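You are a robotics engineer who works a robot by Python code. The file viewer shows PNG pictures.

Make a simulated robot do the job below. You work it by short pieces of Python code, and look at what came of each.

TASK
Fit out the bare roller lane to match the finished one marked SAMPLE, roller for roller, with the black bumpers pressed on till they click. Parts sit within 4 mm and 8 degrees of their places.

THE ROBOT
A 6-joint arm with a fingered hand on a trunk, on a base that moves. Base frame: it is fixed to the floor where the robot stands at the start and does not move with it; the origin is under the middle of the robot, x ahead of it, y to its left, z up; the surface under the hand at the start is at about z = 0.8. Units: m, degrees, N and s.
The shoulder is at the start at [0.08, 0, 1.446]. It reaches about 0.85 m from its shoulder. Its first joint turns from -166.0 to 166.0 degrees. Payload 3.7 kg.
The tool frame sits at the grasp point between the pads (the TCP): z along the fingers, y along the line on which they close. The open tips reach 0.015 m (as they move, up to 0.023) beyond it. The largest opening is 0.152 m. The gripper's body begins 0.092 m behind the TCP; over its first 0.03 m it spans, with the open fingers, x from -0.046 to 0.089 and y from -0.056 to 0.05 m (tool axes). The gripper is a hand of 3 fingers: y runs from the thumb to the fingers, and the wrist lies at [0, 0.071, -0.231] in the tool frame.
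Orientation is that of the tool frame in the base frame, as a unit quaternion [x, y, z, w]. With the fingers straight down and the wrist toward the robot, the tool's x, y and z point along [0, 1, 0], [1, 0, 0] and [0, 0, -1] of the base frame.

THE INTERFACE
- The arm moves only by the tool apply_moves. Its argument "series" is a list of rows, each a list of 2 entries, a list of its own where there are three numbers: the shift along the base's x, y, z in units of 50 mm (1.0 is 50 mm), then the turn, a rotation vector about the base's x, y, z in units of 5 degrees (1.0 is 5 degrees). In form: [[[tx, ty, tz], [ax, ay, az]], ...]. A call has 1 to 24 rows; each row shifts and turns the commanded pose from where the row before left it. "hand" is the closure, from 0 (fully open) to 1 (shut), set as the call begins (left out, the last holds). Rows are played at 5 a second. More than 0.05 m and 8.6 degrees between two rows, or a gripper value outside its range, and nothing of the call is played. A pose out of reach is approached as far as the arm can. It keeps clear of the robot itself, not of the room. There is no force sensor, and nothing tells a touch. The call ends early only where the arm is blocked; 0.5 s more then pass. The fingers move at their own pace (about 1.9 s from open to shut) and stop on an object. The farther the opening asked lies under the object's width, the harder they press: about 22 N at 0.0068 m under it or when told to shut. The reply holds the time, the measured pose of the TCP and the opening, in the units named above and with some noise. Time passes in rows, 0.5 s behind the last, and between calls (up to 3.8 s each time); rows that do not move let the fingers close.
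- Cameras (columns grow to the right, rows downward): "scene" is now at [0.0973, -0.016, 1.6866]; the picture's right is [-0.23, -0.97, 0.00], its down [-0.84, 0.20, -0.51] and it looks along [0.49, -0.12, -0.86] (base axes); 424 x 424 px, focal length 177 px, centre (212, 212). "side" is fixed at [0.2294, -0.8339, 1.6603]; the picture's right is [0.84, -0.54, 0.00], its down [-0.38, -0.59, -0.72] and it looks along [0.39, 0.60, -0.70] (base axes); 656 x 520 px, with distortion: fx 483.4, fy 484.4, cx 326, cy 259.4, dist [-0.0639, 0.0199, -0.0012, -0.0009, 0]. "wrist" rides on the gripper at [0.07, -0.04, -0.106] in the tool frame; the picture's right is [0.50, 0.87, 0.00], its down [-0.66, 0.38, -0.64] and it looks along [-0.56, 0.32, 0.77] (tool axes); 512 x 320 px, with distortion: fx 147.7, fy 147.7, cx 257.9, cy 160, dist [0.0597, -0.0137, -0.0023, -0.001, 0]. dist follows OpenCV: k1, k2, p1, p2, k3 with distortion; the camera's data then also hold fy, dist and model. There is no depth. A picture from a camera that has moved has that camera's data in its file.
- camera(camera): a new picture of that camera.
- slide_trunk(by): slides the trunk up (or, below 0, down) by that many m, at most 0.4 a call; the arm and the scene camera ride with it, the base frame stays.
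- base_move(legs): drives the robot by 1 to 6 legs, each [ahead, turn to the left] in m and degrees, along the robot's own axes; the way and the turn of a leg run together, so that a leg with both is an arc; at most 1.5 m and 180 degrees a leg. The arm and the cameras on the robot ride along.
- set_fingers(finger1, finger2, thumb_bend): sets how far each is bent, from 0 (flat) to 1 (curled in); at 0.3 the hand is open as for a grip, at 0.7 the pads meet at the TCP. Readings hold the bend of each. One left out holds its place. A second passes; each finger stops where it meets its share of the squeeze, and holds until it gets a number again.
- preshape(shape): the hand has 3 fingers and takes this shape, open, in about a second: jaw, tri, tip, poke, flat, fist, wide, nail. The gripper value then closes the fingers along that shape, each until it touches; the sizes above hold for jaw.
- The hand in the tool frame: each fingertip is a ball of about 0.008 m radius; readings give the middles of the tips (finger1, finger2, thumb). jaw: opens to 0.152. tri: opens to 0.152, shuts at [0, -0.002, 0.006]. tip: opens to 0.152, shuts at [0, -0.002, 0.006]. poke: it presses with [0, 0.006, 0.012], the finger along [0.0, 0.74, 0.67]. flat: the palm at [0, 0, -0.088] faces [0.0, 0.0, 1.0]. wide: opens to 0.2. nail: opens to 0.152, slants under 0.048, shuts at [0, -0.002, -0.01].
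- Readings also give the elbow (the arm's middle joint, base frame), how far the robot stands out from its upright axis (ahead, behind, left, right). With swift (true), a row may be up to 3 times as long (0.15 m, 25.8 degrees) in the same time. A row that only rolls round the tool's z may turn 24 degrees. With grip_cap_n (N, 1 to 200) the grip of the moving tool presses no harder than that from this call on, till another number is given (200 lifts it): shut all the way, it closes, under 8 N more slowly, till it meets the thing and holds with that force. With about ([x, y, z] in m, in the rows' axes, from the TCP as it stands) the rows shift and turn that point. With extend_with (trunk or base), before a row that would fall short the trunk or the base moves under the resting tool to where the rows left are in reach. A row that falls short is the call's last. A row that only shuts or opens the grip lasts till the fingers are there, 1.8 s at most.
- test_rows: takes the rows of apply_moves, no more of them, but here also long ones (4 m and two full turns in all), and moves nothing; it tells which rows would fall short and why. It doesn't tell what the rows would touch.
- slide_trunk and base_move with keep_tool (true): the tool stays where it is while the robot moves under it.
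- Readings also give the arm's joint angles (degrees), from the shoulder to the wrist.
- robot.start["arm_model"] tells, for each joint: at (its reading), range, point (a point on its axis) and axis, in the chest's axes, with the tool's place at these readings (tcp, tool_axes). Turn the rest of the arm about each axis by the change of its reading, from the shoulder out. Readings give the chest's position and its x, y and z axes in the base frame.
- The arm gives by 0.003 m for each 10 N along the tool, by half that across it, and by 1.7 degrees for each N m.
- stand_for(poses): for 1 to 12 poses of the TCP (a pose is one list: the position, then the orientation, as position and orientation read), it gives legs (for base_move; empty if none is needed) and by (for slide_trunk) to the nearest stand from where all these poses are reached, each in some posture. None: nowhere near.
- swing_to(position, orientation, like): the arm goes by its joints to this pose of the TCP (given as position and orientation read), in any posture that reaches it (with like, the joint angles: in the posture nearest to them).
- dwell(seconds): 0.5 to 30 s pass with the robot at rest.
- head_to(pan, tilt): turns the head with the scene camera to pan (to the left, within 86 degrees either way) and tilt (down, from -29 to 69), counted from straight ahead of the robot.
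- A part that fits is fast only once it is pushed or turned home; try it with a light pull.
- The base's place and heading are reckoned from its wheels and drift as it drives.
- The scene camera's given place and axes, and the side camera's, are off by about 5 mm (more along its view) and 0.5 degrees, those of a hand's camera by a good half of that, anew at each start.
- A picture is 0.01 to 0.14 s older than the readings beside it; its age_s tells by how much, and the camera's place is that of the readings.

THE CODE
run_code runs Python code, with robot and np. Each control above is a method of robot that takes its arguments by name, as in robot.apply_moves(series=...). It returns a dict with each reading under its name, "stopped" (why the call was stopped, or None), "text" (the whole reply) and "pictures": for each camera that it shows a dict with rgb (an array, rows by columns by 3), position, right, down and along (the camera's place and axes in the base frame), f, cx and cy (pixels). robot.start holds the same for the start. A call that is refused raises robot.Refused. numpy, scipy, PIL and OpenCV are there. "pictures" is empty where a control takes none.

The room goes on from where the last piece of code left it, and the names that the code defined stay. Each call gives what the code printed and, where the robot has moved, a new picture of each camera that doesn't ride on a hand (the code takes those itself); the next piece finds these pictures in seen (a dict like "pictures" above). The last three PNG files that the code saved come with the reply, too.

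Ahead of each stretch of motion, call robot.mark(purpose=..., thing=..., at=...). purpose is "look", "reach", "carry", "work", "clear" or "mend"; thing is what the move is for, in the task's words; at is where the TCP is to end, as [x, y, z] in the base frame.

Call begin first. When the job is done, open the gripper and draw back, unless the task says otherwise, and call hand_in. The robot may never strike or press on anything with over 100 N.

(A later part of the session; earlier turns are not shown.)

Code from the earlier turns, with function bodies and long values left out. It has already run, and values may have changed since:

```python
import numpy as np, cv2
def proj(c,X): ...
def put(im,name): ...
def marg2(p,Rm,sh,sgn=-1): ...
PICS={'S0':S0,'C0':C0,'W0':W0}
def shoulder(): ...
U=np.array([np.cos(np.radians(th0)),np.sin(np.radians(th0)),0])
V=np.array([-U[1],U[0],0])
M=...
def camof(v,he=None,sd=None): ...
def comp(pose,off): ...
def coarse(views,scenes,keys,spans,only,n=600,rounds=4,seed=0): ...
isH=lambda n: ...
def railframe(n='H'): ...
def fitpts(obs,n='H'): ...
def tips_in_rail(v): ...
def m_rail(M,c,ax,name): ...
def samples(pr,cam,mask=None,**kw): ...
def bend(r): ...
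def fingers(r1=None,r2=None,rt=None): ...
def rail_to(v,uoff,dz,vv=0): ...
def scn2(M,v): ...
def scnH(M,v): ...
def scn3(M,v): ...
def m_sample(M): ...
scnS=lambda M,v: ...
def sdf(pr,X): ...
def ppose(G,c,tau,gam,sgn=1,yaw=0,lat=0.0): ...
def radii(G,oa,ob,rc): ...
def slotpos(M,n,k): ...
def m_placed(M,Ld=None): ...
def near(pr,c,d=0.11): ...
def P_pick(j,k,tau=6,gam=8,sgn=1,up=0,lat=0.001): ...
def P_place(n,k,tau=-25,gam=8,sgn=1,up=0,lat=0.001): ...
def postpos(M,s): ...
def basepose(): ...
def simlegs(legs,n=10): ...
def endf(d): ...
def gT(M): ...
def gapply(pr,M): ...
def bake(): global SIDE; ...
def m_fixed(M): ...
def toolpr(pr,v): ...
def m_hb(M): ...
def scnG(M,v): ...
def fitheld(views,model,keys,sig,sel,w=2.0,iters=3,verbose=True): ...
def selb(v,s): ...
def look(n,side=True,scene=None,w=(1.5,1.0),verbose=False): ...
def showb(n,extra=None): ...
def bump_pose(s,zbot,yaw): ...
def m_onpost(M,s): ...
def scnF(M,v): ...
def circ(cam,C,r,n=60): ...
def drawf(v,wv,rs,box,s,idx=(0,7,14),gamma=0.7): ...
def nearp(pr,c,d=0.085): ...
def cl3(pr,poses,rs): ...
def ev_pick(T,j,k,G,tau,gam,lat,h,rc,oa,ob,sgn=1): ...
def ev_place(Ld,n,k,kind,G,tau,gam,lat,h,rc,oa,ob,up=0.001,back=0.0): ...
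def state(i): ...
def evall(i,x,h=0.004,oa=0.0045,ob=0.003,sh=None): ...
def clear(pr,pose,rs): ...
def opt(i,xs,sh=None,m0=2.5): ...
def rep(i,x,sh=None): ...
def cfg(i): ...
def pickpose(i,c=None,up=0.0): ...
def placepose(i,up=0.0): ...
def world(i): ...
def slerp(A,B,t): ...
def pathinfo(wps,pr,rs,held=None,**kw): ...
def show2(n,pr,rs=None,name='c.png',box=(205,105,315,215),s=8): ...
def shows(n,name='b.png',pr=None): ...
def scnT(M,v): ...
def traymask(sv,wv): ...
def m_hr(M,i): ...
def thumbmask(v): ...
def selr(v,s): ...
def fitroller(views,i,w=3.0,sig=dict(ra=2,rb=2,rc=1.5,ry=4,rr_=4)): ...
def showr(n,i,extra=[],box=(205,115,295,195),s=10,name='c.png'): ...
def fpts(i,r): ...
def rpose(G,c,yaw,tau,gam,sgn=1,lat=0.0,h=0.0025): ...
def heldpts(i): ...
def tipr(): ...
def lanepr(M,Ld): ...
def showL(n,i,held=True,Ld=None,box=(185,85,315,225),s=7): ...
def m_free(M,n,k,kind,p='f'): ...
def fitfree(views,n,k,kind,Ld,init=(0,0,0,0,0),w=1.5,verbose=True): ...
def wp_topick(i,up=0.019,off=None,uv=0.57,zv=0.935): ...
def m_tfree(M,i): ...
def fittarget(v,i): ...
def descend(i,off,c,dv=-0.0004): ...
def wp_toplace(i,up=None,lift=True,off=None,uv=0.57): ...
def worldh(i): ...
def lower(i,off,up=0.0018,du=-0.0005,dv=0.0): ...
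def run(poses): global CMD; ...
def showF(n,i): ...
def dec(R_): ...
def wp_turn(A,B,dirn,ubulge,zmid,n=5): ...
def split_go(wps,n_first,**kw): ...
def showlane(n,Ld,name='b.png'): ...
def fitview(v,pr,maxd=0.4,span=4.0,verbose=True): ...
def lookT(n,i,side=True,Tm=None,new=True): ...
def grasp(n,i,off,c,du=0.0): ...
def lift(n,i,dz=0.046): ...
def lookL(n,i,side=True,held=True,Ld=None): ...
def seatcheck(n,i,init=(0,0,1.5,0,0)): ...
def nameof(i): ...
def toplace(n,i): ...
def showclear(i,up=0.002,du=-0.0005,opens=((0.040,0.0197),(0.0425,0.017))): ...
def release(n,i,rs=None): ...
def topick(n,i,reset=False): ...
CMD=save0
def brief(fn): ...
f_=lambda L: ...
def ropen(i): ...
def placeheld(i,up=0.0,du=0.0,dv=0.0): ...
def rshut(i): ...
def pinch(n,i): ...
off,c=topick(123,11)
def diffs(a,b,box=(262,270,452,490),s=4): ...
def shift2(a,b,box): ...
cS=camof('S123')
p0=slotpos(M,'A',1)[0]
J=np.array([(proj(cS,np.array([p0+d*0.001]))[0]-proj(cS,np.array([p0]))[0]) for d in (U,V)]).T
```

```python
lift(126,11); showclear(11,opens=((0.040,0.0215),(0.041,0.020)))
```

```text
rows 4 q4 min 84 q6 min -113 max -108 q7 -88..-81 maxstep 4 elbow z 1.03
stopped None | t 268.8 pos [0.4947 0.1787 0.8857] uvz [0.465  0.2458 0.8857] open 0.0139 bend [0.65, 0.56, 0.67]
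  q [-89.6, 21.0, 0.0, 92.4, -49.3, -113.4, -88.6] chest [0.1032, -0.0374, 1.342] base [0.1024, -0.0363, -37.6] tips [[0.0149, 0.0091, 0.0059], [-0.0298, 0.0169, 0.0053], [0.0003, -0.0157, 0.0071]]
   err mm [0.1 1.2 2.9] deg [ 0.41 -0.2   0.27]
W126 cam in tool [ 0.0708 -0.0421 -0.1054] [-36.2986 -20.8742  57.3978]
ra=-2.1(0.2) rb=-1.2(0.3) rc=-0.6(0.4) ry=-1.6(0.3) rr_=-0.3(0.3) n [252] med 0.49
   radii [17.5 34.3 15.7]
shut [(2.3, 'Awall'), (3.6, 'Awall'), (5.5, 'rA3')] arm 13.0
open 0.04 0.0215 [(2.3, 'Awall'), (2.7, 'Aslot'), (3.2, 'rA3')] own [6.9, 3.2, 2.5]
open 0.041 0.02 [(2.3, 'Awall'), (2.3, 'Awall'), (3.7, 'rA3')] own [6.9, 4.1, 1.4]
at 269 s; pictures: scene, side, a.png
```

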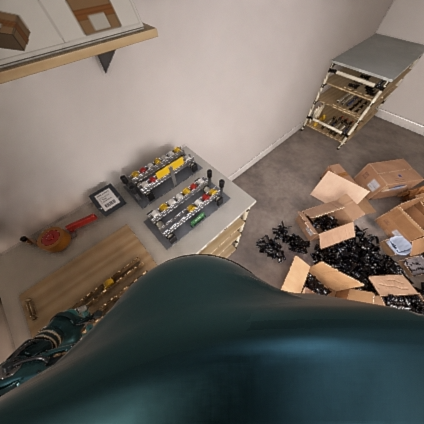

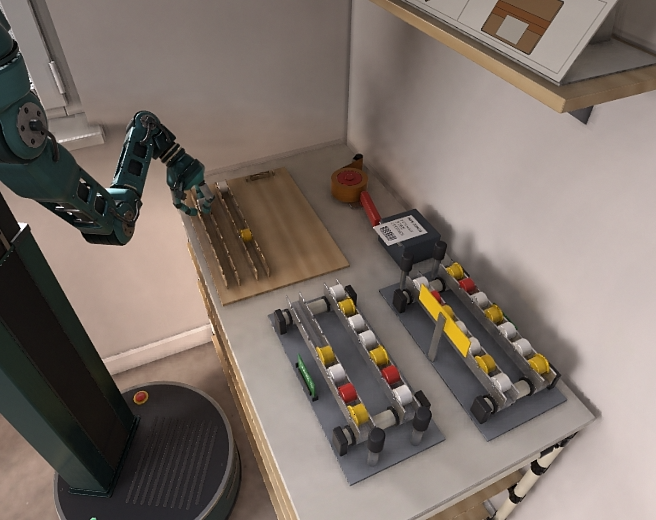

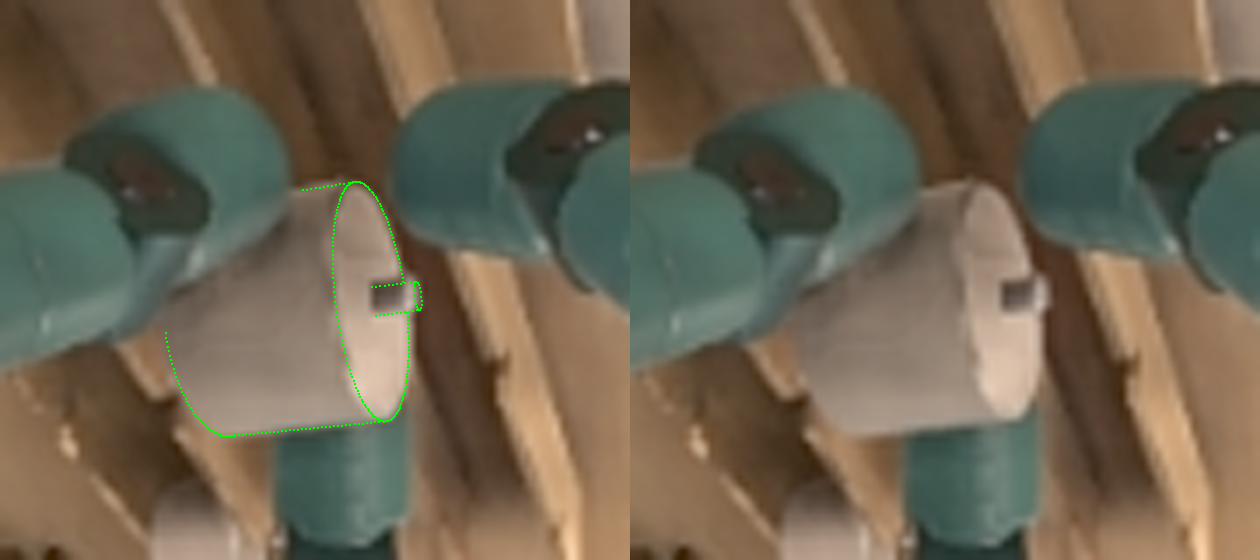

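```python
off=toplace(127,11); showclear(11,opens=((0.040,0.0215),(0.041,0.020)))
```

```text
arm [2, 3, 5, 7, 9, 13, 16, 16, 15, 14, 13, 13, 14, 14, 13]
   clear [26, 38, 34, 42, 56, 62, 67, 73, 43, 30, 31, 27, 21, 10, 4]
   rows 15 q4 min 94 q6 min -113 max -67 q7 -157..-92 maxstep 7 elbow z 1.00
stopped None | t 272.3 pos [ 0.5125 -0.3452  0.9172] uvz [ 0.5556 -0.2705  0.9172] open 0.0139 bend [0.65, 0.56, 0.67]
  q [-14.5, 5.1, 0.0, 115.1, -33.5, -68.3, -156.3] chest [0.103, -0.0377, 1.3421] base [0.1024, -0.0363, -37.6] tips [[0.0149, 0.0091, 0.0059], [-0.0298, 0.0169, 0.0053], [0.0003, -0.0157, 0.0071]]
   err mm [0.7 3.  2.4] deg [0.05 0.19 0.02]
W127 cam in tool [ 0.0717 -0.0405 -0.1064] [-36.3757 -20.9509  57.4728]
ra=-1.4(0.2) rb=-0.4(0.3) rc=-1.3(0.3) ry=-0.4(0.4) rr_=1.0(0.3) n [247] med 0.44

  W127 1083 med 0.29 [-0.7 -0.2  1.7] [-0.15 -0.16 -0.  ]
   true-cmd [-0.5  2.3  4.6] [-0.02  0.04  0.02]
   roller-seat [-1.   2.6 30.6] yaw 0.4 roll 1.6
shut [(3.0, 'Awall'), (3.9, 'Awall'), (4.8, 'rA3f')] arm 12.8
open 0.04 0.0215 [(3.0, 'Awall'), (2.8, 'Aslot'), (3.3, 'rA3')] own [7.6, 2.9, 3.2]
open 0.041 0.02 [(3.0, 'Awall'), (2.5, 'Aslot'), (3.8, 'rA3')] own [7.6, 3.8, 2.0]
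at 272 s; pictures: scene, side, c.png, b.png
```

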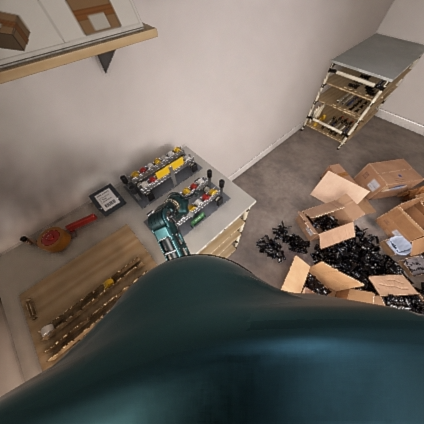

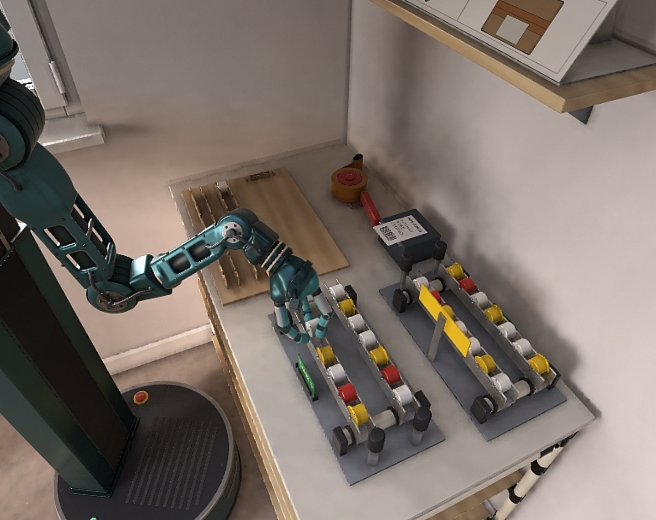

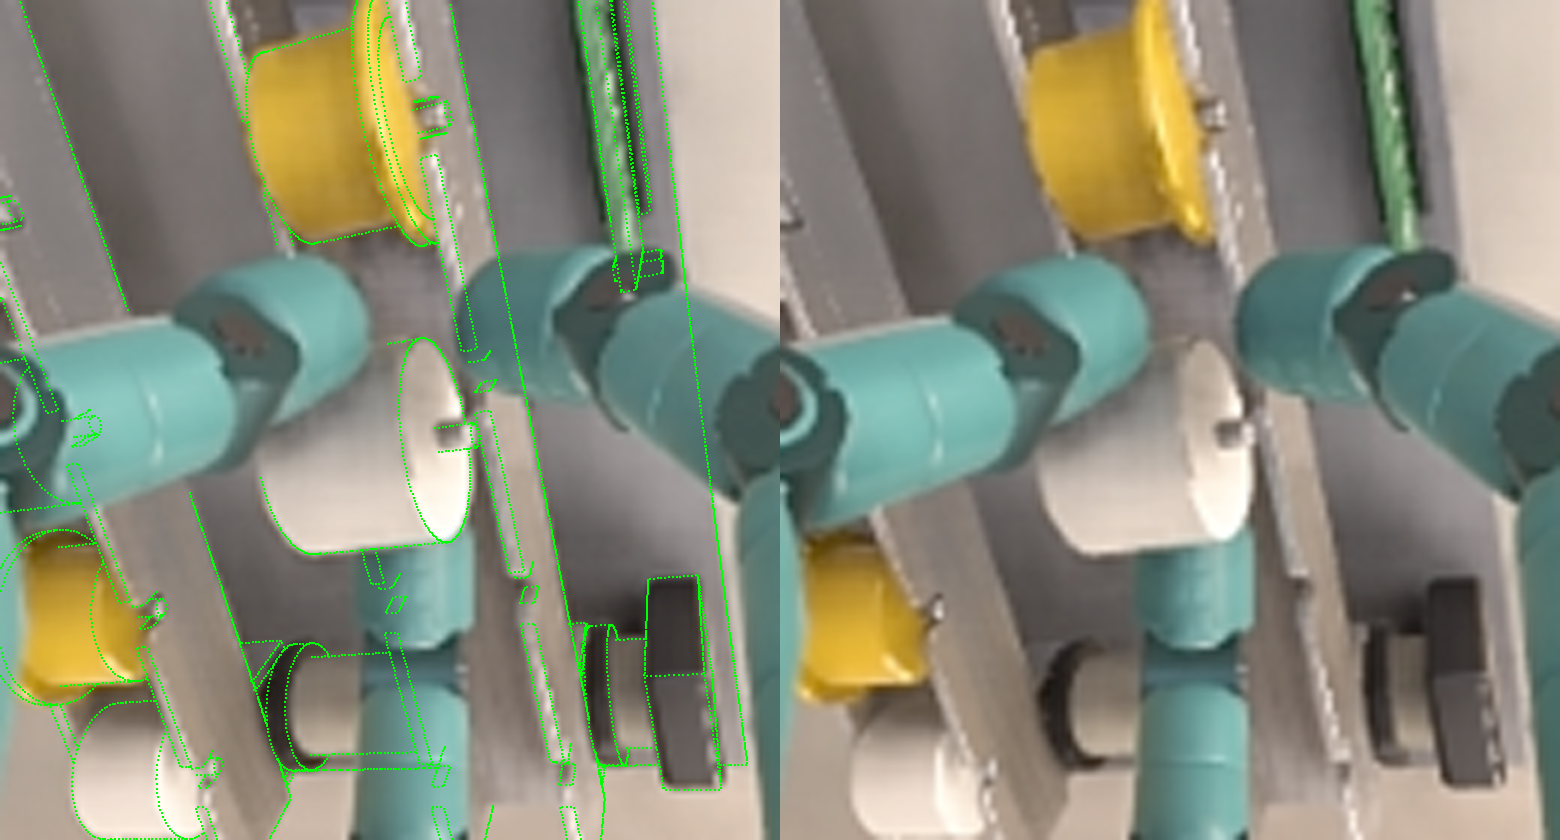

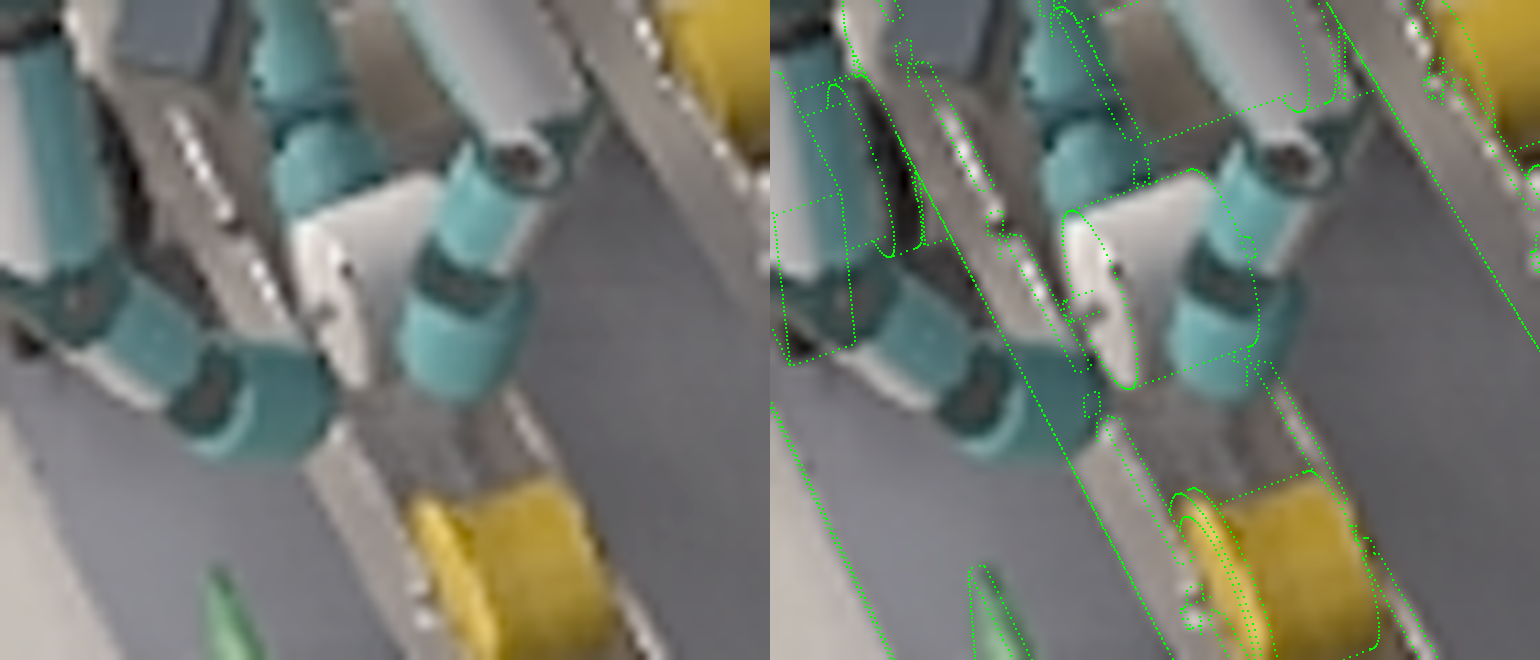

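```python
lower(11,off,du=-0.0005,up=0.0014,dv=-0.0003); f=seatcheck(128,11); print(f)
```

```text
move [  0.4  -2.6 -29.9] arm 12.8 [(2.5, 'Awall'), (3.3, 'Awall'), (4.9, 'rA3f')] [(2.5, 'Awall'), (2.0, 'Aslot'), (2.9, 'rA3')]
stopped None | t 273.8 pos [ 0.512  -0.3487  0.8869] uvz [ 0.5555 -0.274   0.8869] open 0.0138 bend [0.65, 0.56, 0.67]
  q [-13.7, 2.6, 0.0, 110.7, -34.8, -60.8, -151.4] chest [0.1031, -0.0375, 1.342] base [0.1024, -0.0363, -37.6] tips [[0.0149, 0.0091, 0.0059], [-0.0298, 0.0169, 0.0053], [0.0003, -0.0157, 0.0071]]
   err mm [0.3 2.1 2.1]
W128 cam in tool [ 0.0707 -0.0406 -0.1078] [-36.3591 -21.1423  57.3939]

  W128 1107 med 0.33 [-0.6  0.   1. ] [-0.15 -0.15 -0.01]
   true-cmd [-0.3  2.2  4.2] [-0.04 -0.25  0.51]
fdu=0.1(0.6) fdv=-0.2(0.5) fdz=1.2(1.0) fyw=0.3(0.9) frl=2.4(1.4)
  W128 139 med 0.13 [-0.6  0.   1. ] [-0.15 -0.15 -0.01]
[ 0.06   -0.2425  1.2484  0.3223  2.3635]
at 274 s; pictures: scene, side, c.png, b.png
```

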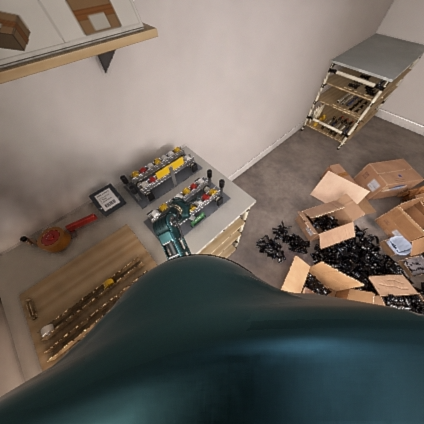

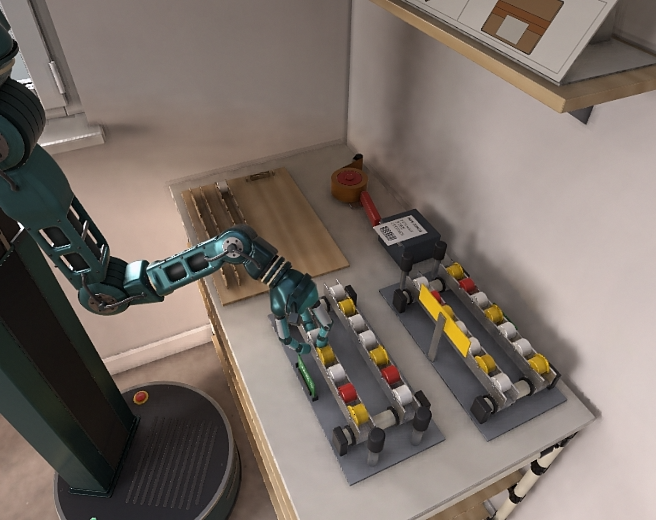

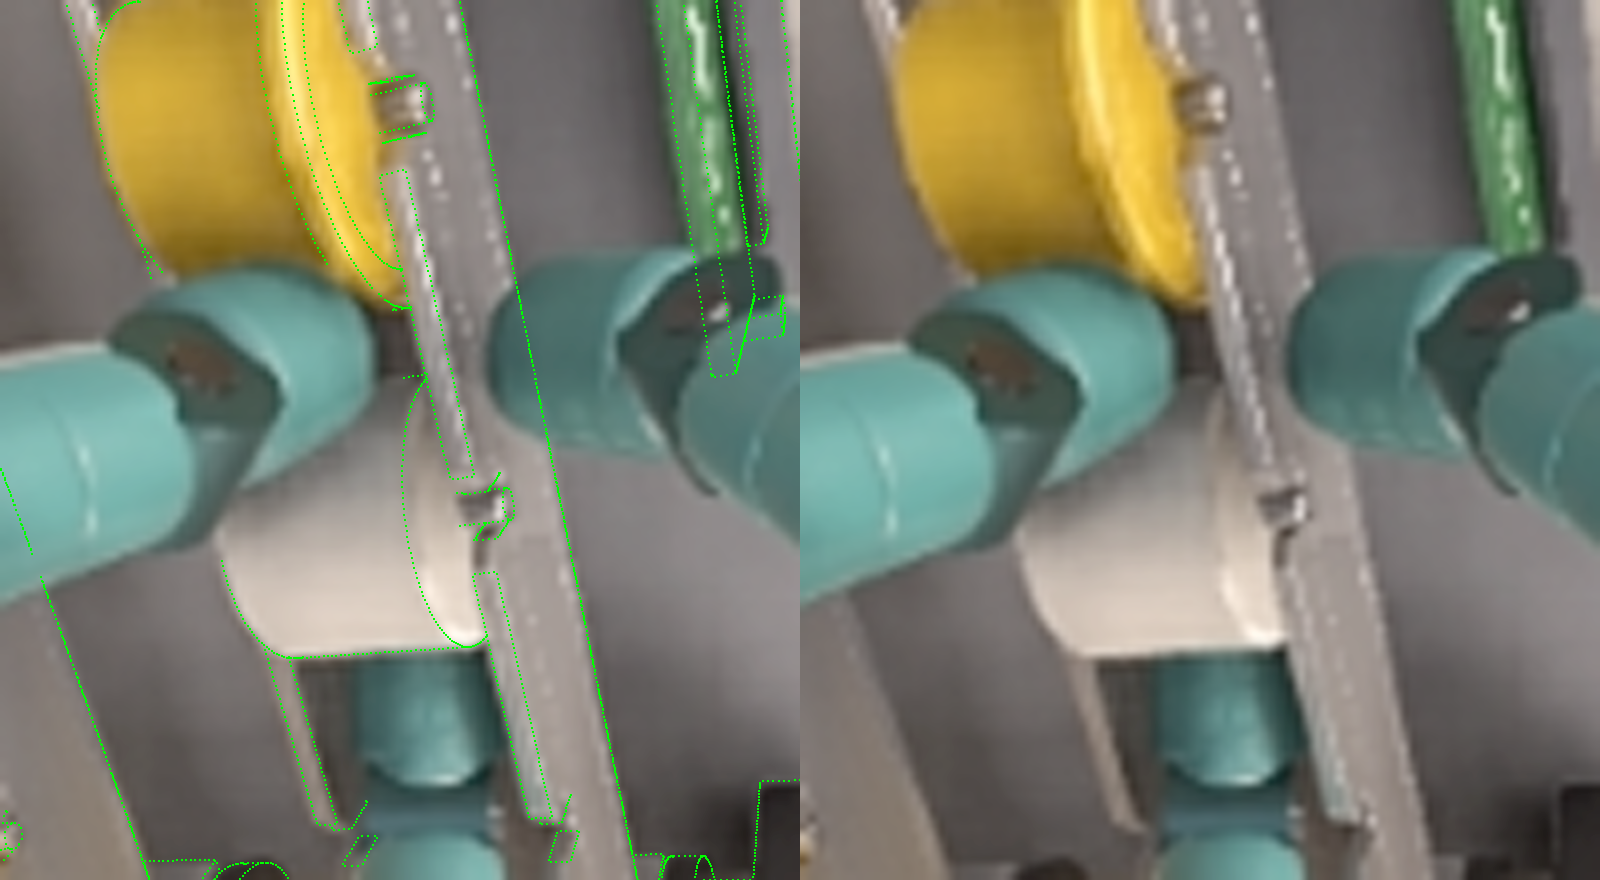

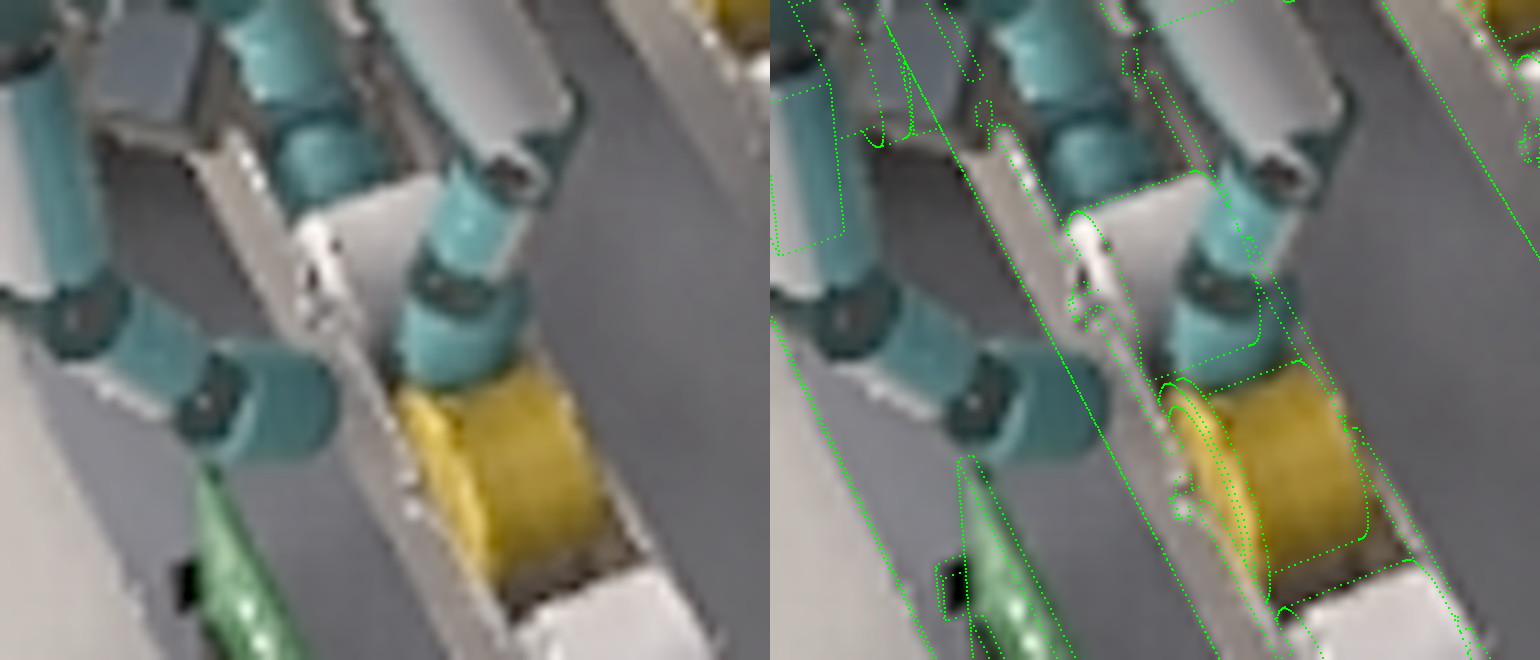

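```python
release(129,11,rs=(0.0153,0.0395,0.0192)); print(np.round(np.array(tipr())*1e3,1))
```

```text
stopped None | t 275.1 pos [ 0.5141 -0.3487  0.8882] uvz [ 0.5576 -0.2738  0.8882] open 0.0156 bend [0.66, 0.53, 0.65]
  q [-13.7, 2.6, 0.0, 110.9, -34.7, -60.7, -151.6] chest [0.1023, -0.0368, 1.3412] base [0.1024, -0.0363, -37.6] tips [[0.0133, 0.0081, 0.0066], [-0.0363, 0.021, 0.0063], [0.0002, -0.0192, 0.0068]]
W129 cam in tool [ 0.0724 -0.0394 -0.1058] [-36.4143 -21.0794  57.4689]

  W129 1092 med 0.28 [-1.4  0.   1.7] [-0.14 -0.18 -0.01]
   true-cmd [0.  2.  5.2] [-0.08 -0.37  0.63]
fdu=0.9(0.6) fdv=0.3(0.5) fdz=-1.6(1.0) fyw=0.0(1.0) frl=0.6(1.3)
  W129 138 med 0.12 [-1.4  0.   1.7] [-0.14 -0.18 -0.01]
   own clearance [5.2 4.1 1.9]
[15.6 41.9 19.2]
at 275 s; pictures: scene, side, a.png, b.png
```

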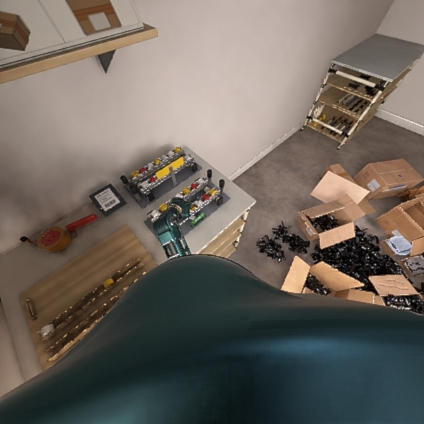

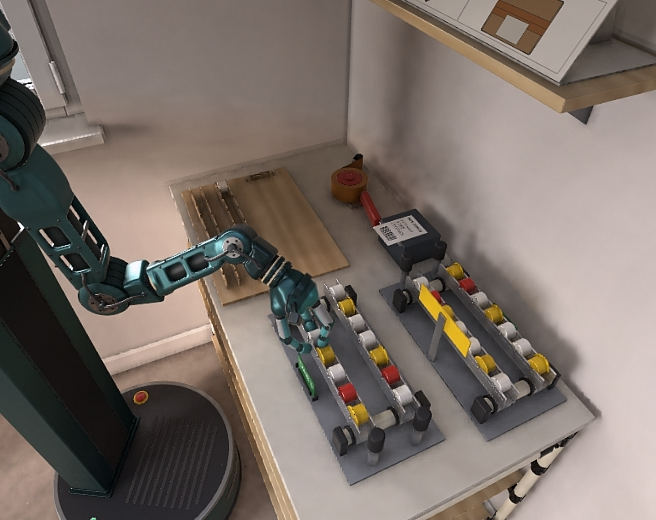

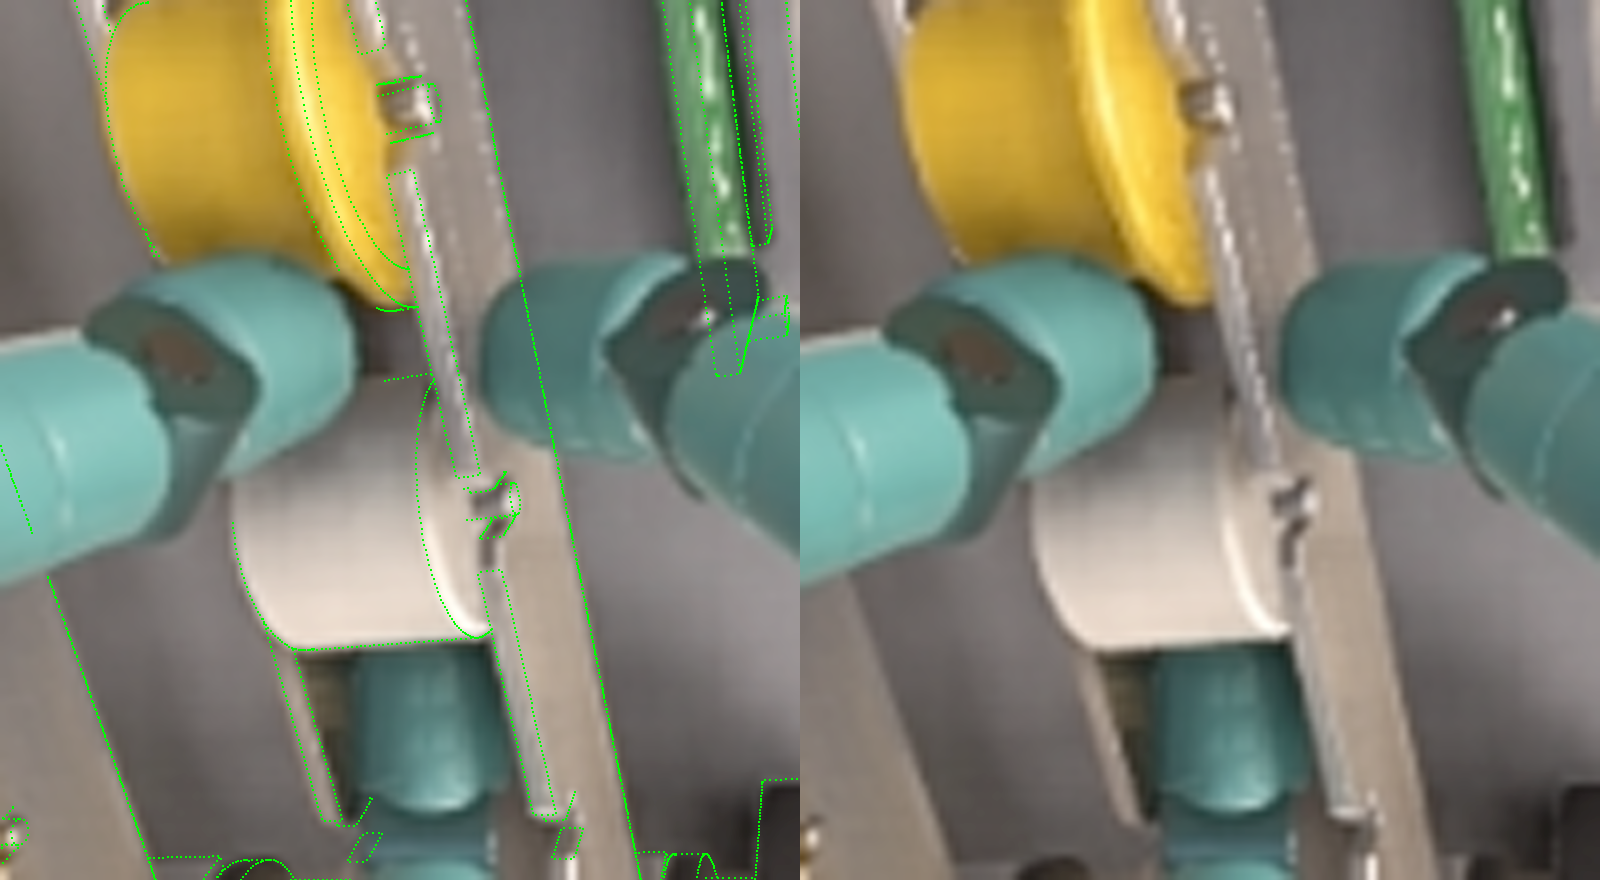

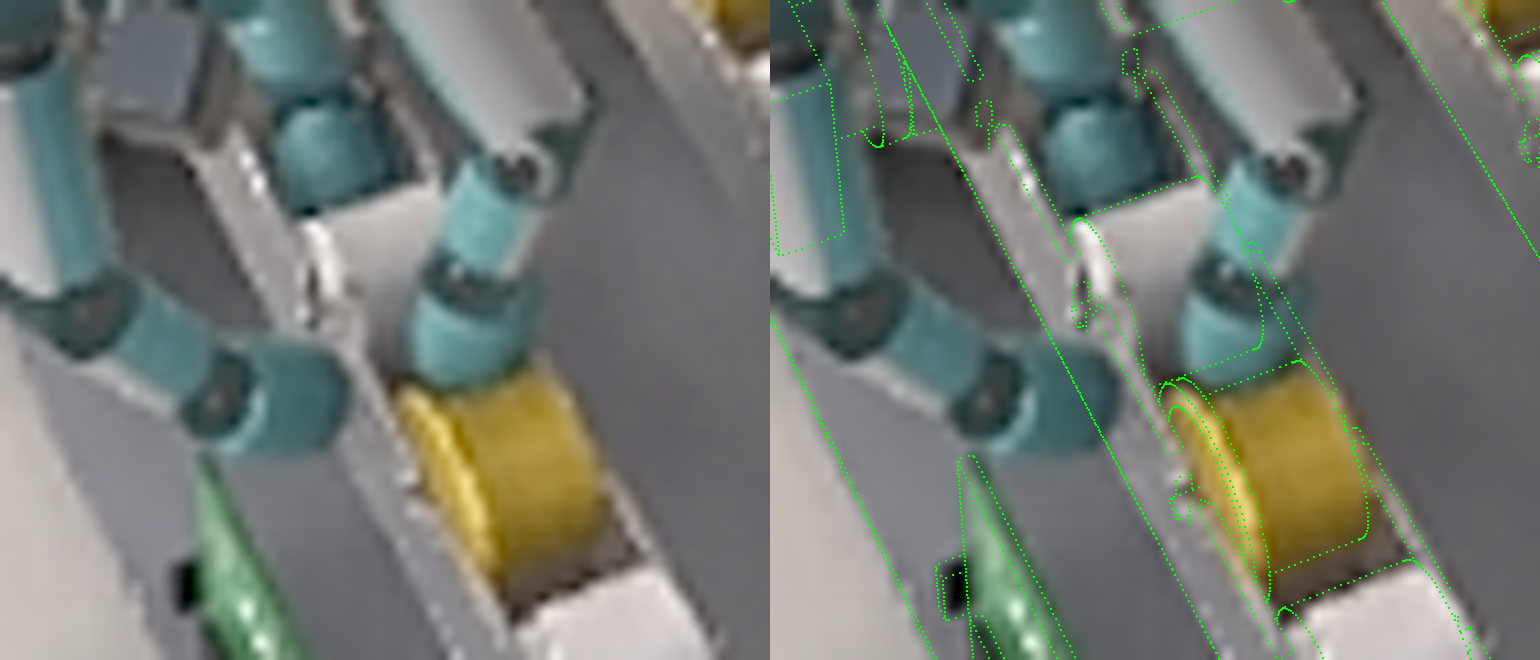

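```python
off,c=topick(130,12)
```

```text
arm [13, 13, 13, 13, 14, 14, 15, 16, 13, 10, 9, 9, 9, 11, 14, 12, 7, 5]
   clear [1, 13, 32, 36, 40, 54, 99, 69, 67, 56, 47, 56, 53, 48, 36, 21, 8, 3]
   rows 18 q4 min 34 q6 min -106 max -62 q7 -155..-65 maxstep 13 elbow z 1.00
stopped None | t 279.3 pos [0.5889 0.2819 0.8569] uvz [0.5439 0.3611 0.8569] open 0.0165 bend [0.66, 0.53, 0.64]
  q [-88.2, 49.0, 0.0, 34.6, -43.3, -89.5, -65.5] chest [0.103, -0.0369, 1.3409] base [0.1024, -0.0363, -37.6] tips [[0.0133, 0.0081, 0.0066], [-0.0345, 0.0196, 0.0054], [0.0005, -0.0198, 0.0062]]
   err mm [1.2 1.3 2.3] deg [0.   0.02 0.04]
W130 cam in tool [ 0.0722 -0.0409 -0.1073] [-36.3216 -21.0347  57.4449]

  W130 479 med 0.22 [-0.5 -0.6  0.2] [-0.04 -0.07  0.16]
   true-cmd [ 0.1 -0.3  3.1] [ 0.01 -0.09  0.19]
   true-wanted [ 1.1  1.3 19.1] [ 0.01 -0.09  0.19]
fdu=0.0(0.3) fdv=0.0(0.3) fyw=-1.4(1.3)
  W130 98 med 0.13 [-0.5 -0.6  0.2] [-0.04 -0.07  0.16]
   open radii [15.6 39.7 19.8] clear [(2.3, 'twall:0'), (2.2, 't16:0'), (1.5, 't16:0')]
at 279 s; pictures: scene, side, c.png, b.png
```

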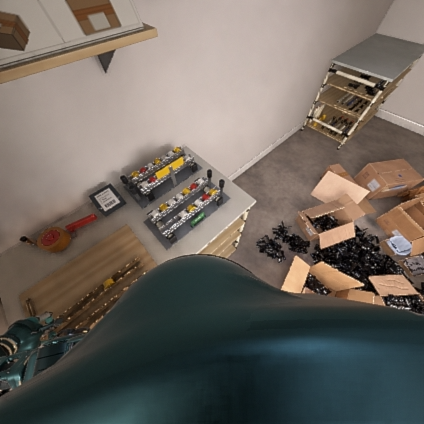

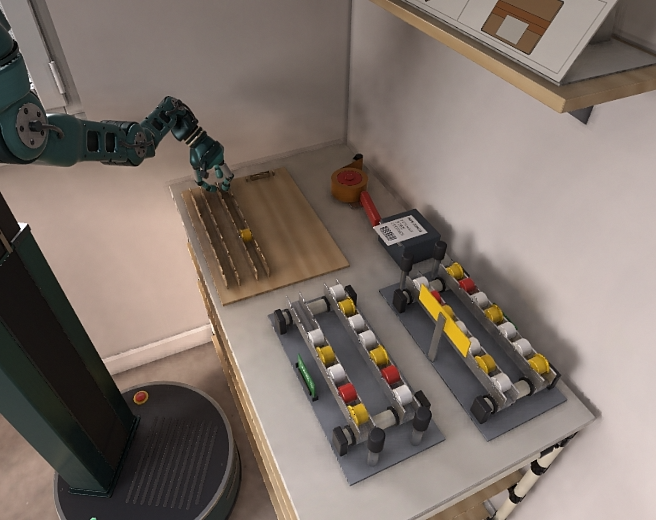

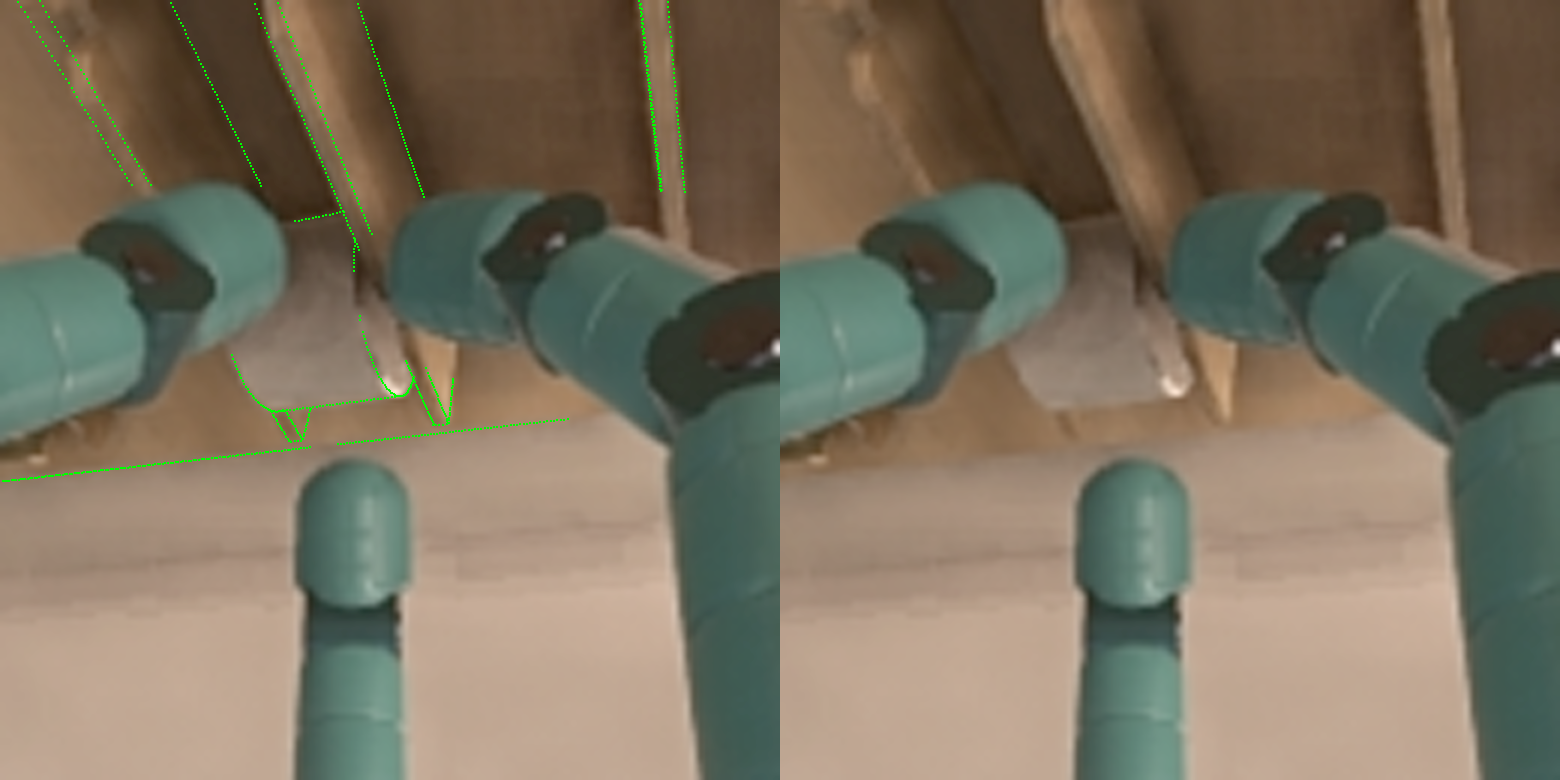

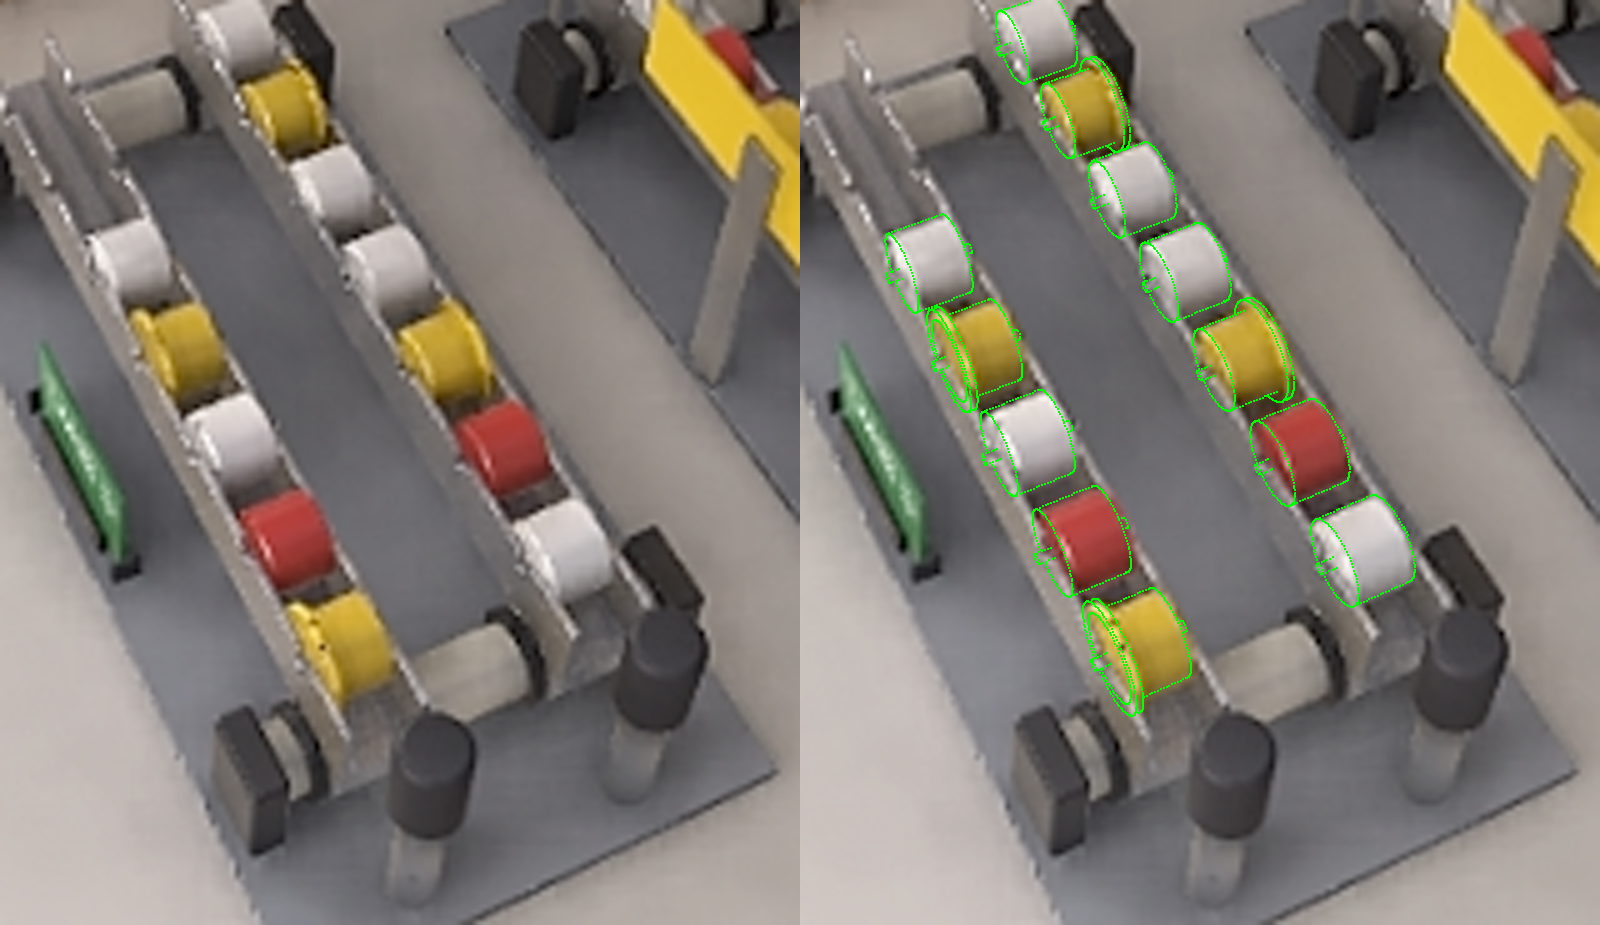

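```python
Q=comp(pickpose(12,c),off); d=(Q[0]-CMD[0])/0.05; print((Q[0]-CMD[0])*1e3, marg2(*Q,shoulder()))
t=robot.test_rows(series=[[d.tolist(),[0,0,0]],[[0,0,-0.04],[0,0,0]]]); print(t['text'][:400])
```

```text
[ -1.2867  -1.1035 -19.1195] 0.09316502422148787
every row is in reach
fingertips at the last pose, as now bent (base frame): [[0.573, 0.279, 0.827], [0.607, 0.315, 0.836], [0.599, 0.263, 0.831]]
at 279 s; pictures: scene, side
```

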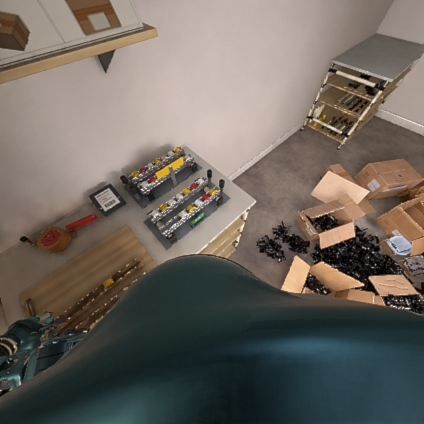

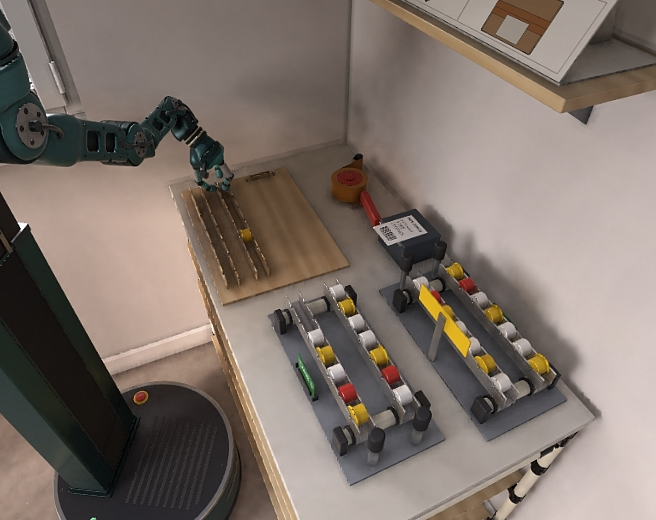

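```python
grasp(131,12,off,c)
```

```text
rows 3 q4 min 24 q6 min -89 max -84 q7 -64..-60 maxstep 5 elbow z 1.14
stopped None | t 280.3 pos [0.5876 0.2799 0.8379] uvz [0.5429 0.359  0.8379] open 0.0165 bend [0.66, 0.53, 0.64]
  q [-88.2, 51.3, 0.0, 25.6, -43.6, -84.6, -60.9] chest [0.1031, -0.0365, 1.341] base [0.1024, -0.0363, -37.6] tips [[0.0133, 0.0081, 0.0066], [-0.0345, 0.0196, 0.0054], [0.0005, -0.0198, 0.0062]]
   err mm [1.3 0.2 2.4] deg [ 0.02 -0.07  0.23]
W131 cam in tool [ 0.0716 -0.0405 -0.1068] [-36.3321 -21.0975  57.5099]

  W131 479 med 0.22 [-0.2  0.   1.1] [-0.02 -0.07  0.16]
   true-cmd [ 0.7 -0.4  3.9] [ 0.07 -0.2   0.33]
   true-wanted [0.6 0.1 0.8] [ 0.06 -0.11  0.14]
   vs roller [0.6 0.1 0.8]
stopped None | t 281.2 pos [0.5881 0.2801 0.8383] uvz [0.5434 0.3592 0.8383] open 0.0113 bend [0.66, 0.55, 0.67]
  q [-88.2, 51.3, 0.0, 25.7, -43.6, -84.5, -60.9] chest [0.1031, -0.0365, 1.3409] base [0.1024, -0.0363, -37.6] tips [[0.0133, 0.0081, 0.0066], [-0.0323, 0.0173, 0.0068], [0.001, -0.0143, 0.0057]]
   radii [15.6 36.6 14.3]
W132 cam in tool [ 0.0715 -0.0406 -0.1069] [-36.3468 -21.0249  57.5   ]
at 281 s; pictures: scene, side, c.png, a.png
```

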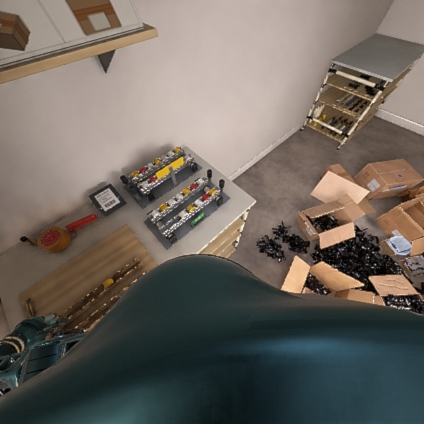

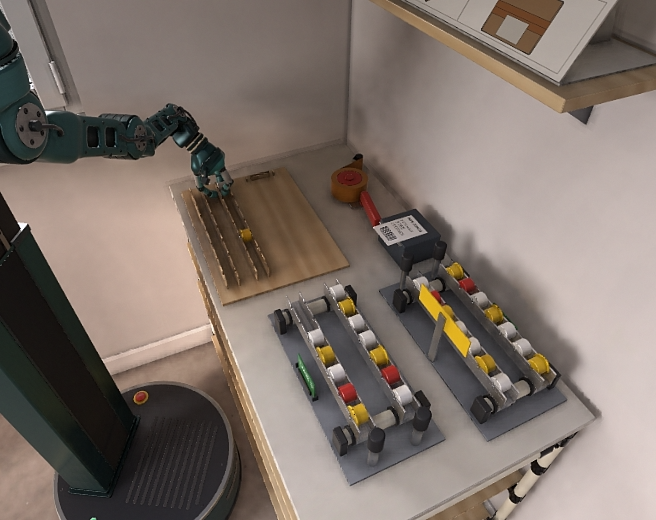

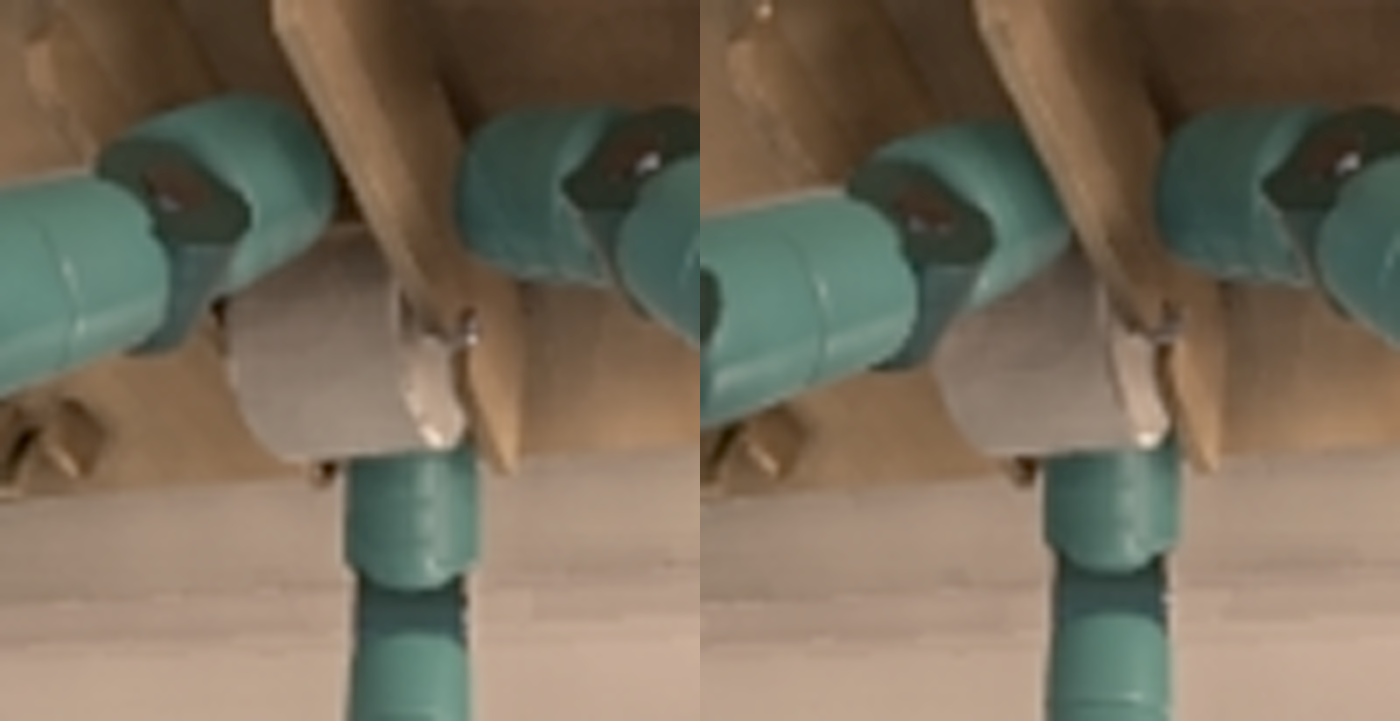

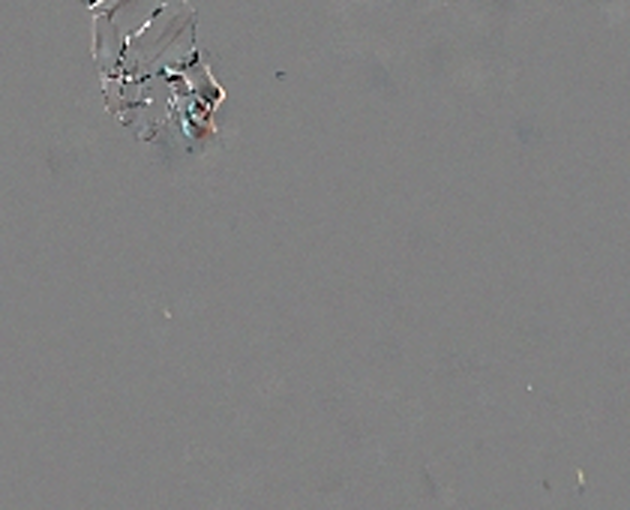

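```python
lift(133,12); showclear(12,opens=((0.040,0.0215),(0.041,0.020)))
```

```text
rows 4 q4 min 28 q6 min -96 max -86 q7 -71..-62 maxstep 9 elbow z 1.13
stopped None | t 282.4 pos [0.5874 0.2793 0.8843] uvz [0.5428 0.3583 0.8843] open 0.01 bend [0.66, 0.55, 0.67]
  q [-88.3, 46.7, 0.0, 45.6, -43.6, -95.8, -71.4] chest [0.1031, -0.0365, 1.3409] base [0.1024, -0.0363, -37.6] tips [[0.0133, 0.0081, 0.0066], [-0.0316, 0.0194, 0.0067], [-0.0002, -0.0133, 0.0061]]
   err mm [ 1.2 -0.4  2.8] deg [0.23 0.02 0.25]
W133 cam in tool [ 0.07   -0.0387 -0.1069] [-36.0867 -21.0208  57.3429]
ra=-1.6(0.2) rb=2.1(0.4) rc=-2.8(0.4) ry=-5.5(0.3) rr_=0.6(0.3) n [241] med 0.45
   radii [15.6 37.1 13.3]
shut [(-0.1, 'Awall'), (3.1, 'Awall'), (6.0, 'rA4')] arm 12.1
open 0.04 0.0215 [(-0.1, 'Awall'), (3.6, 'Awall'), (3.8, 'rA4')] own [4.6, 0.9, 6.0]
open 0.041 0.02 [(-0.1, 'Awall'), (3.8, 'Awall'), (4.1, 'rA4')] own [4.6, 1.8, 4.9]
at 282 s; pictures: scene, side, a.png
```

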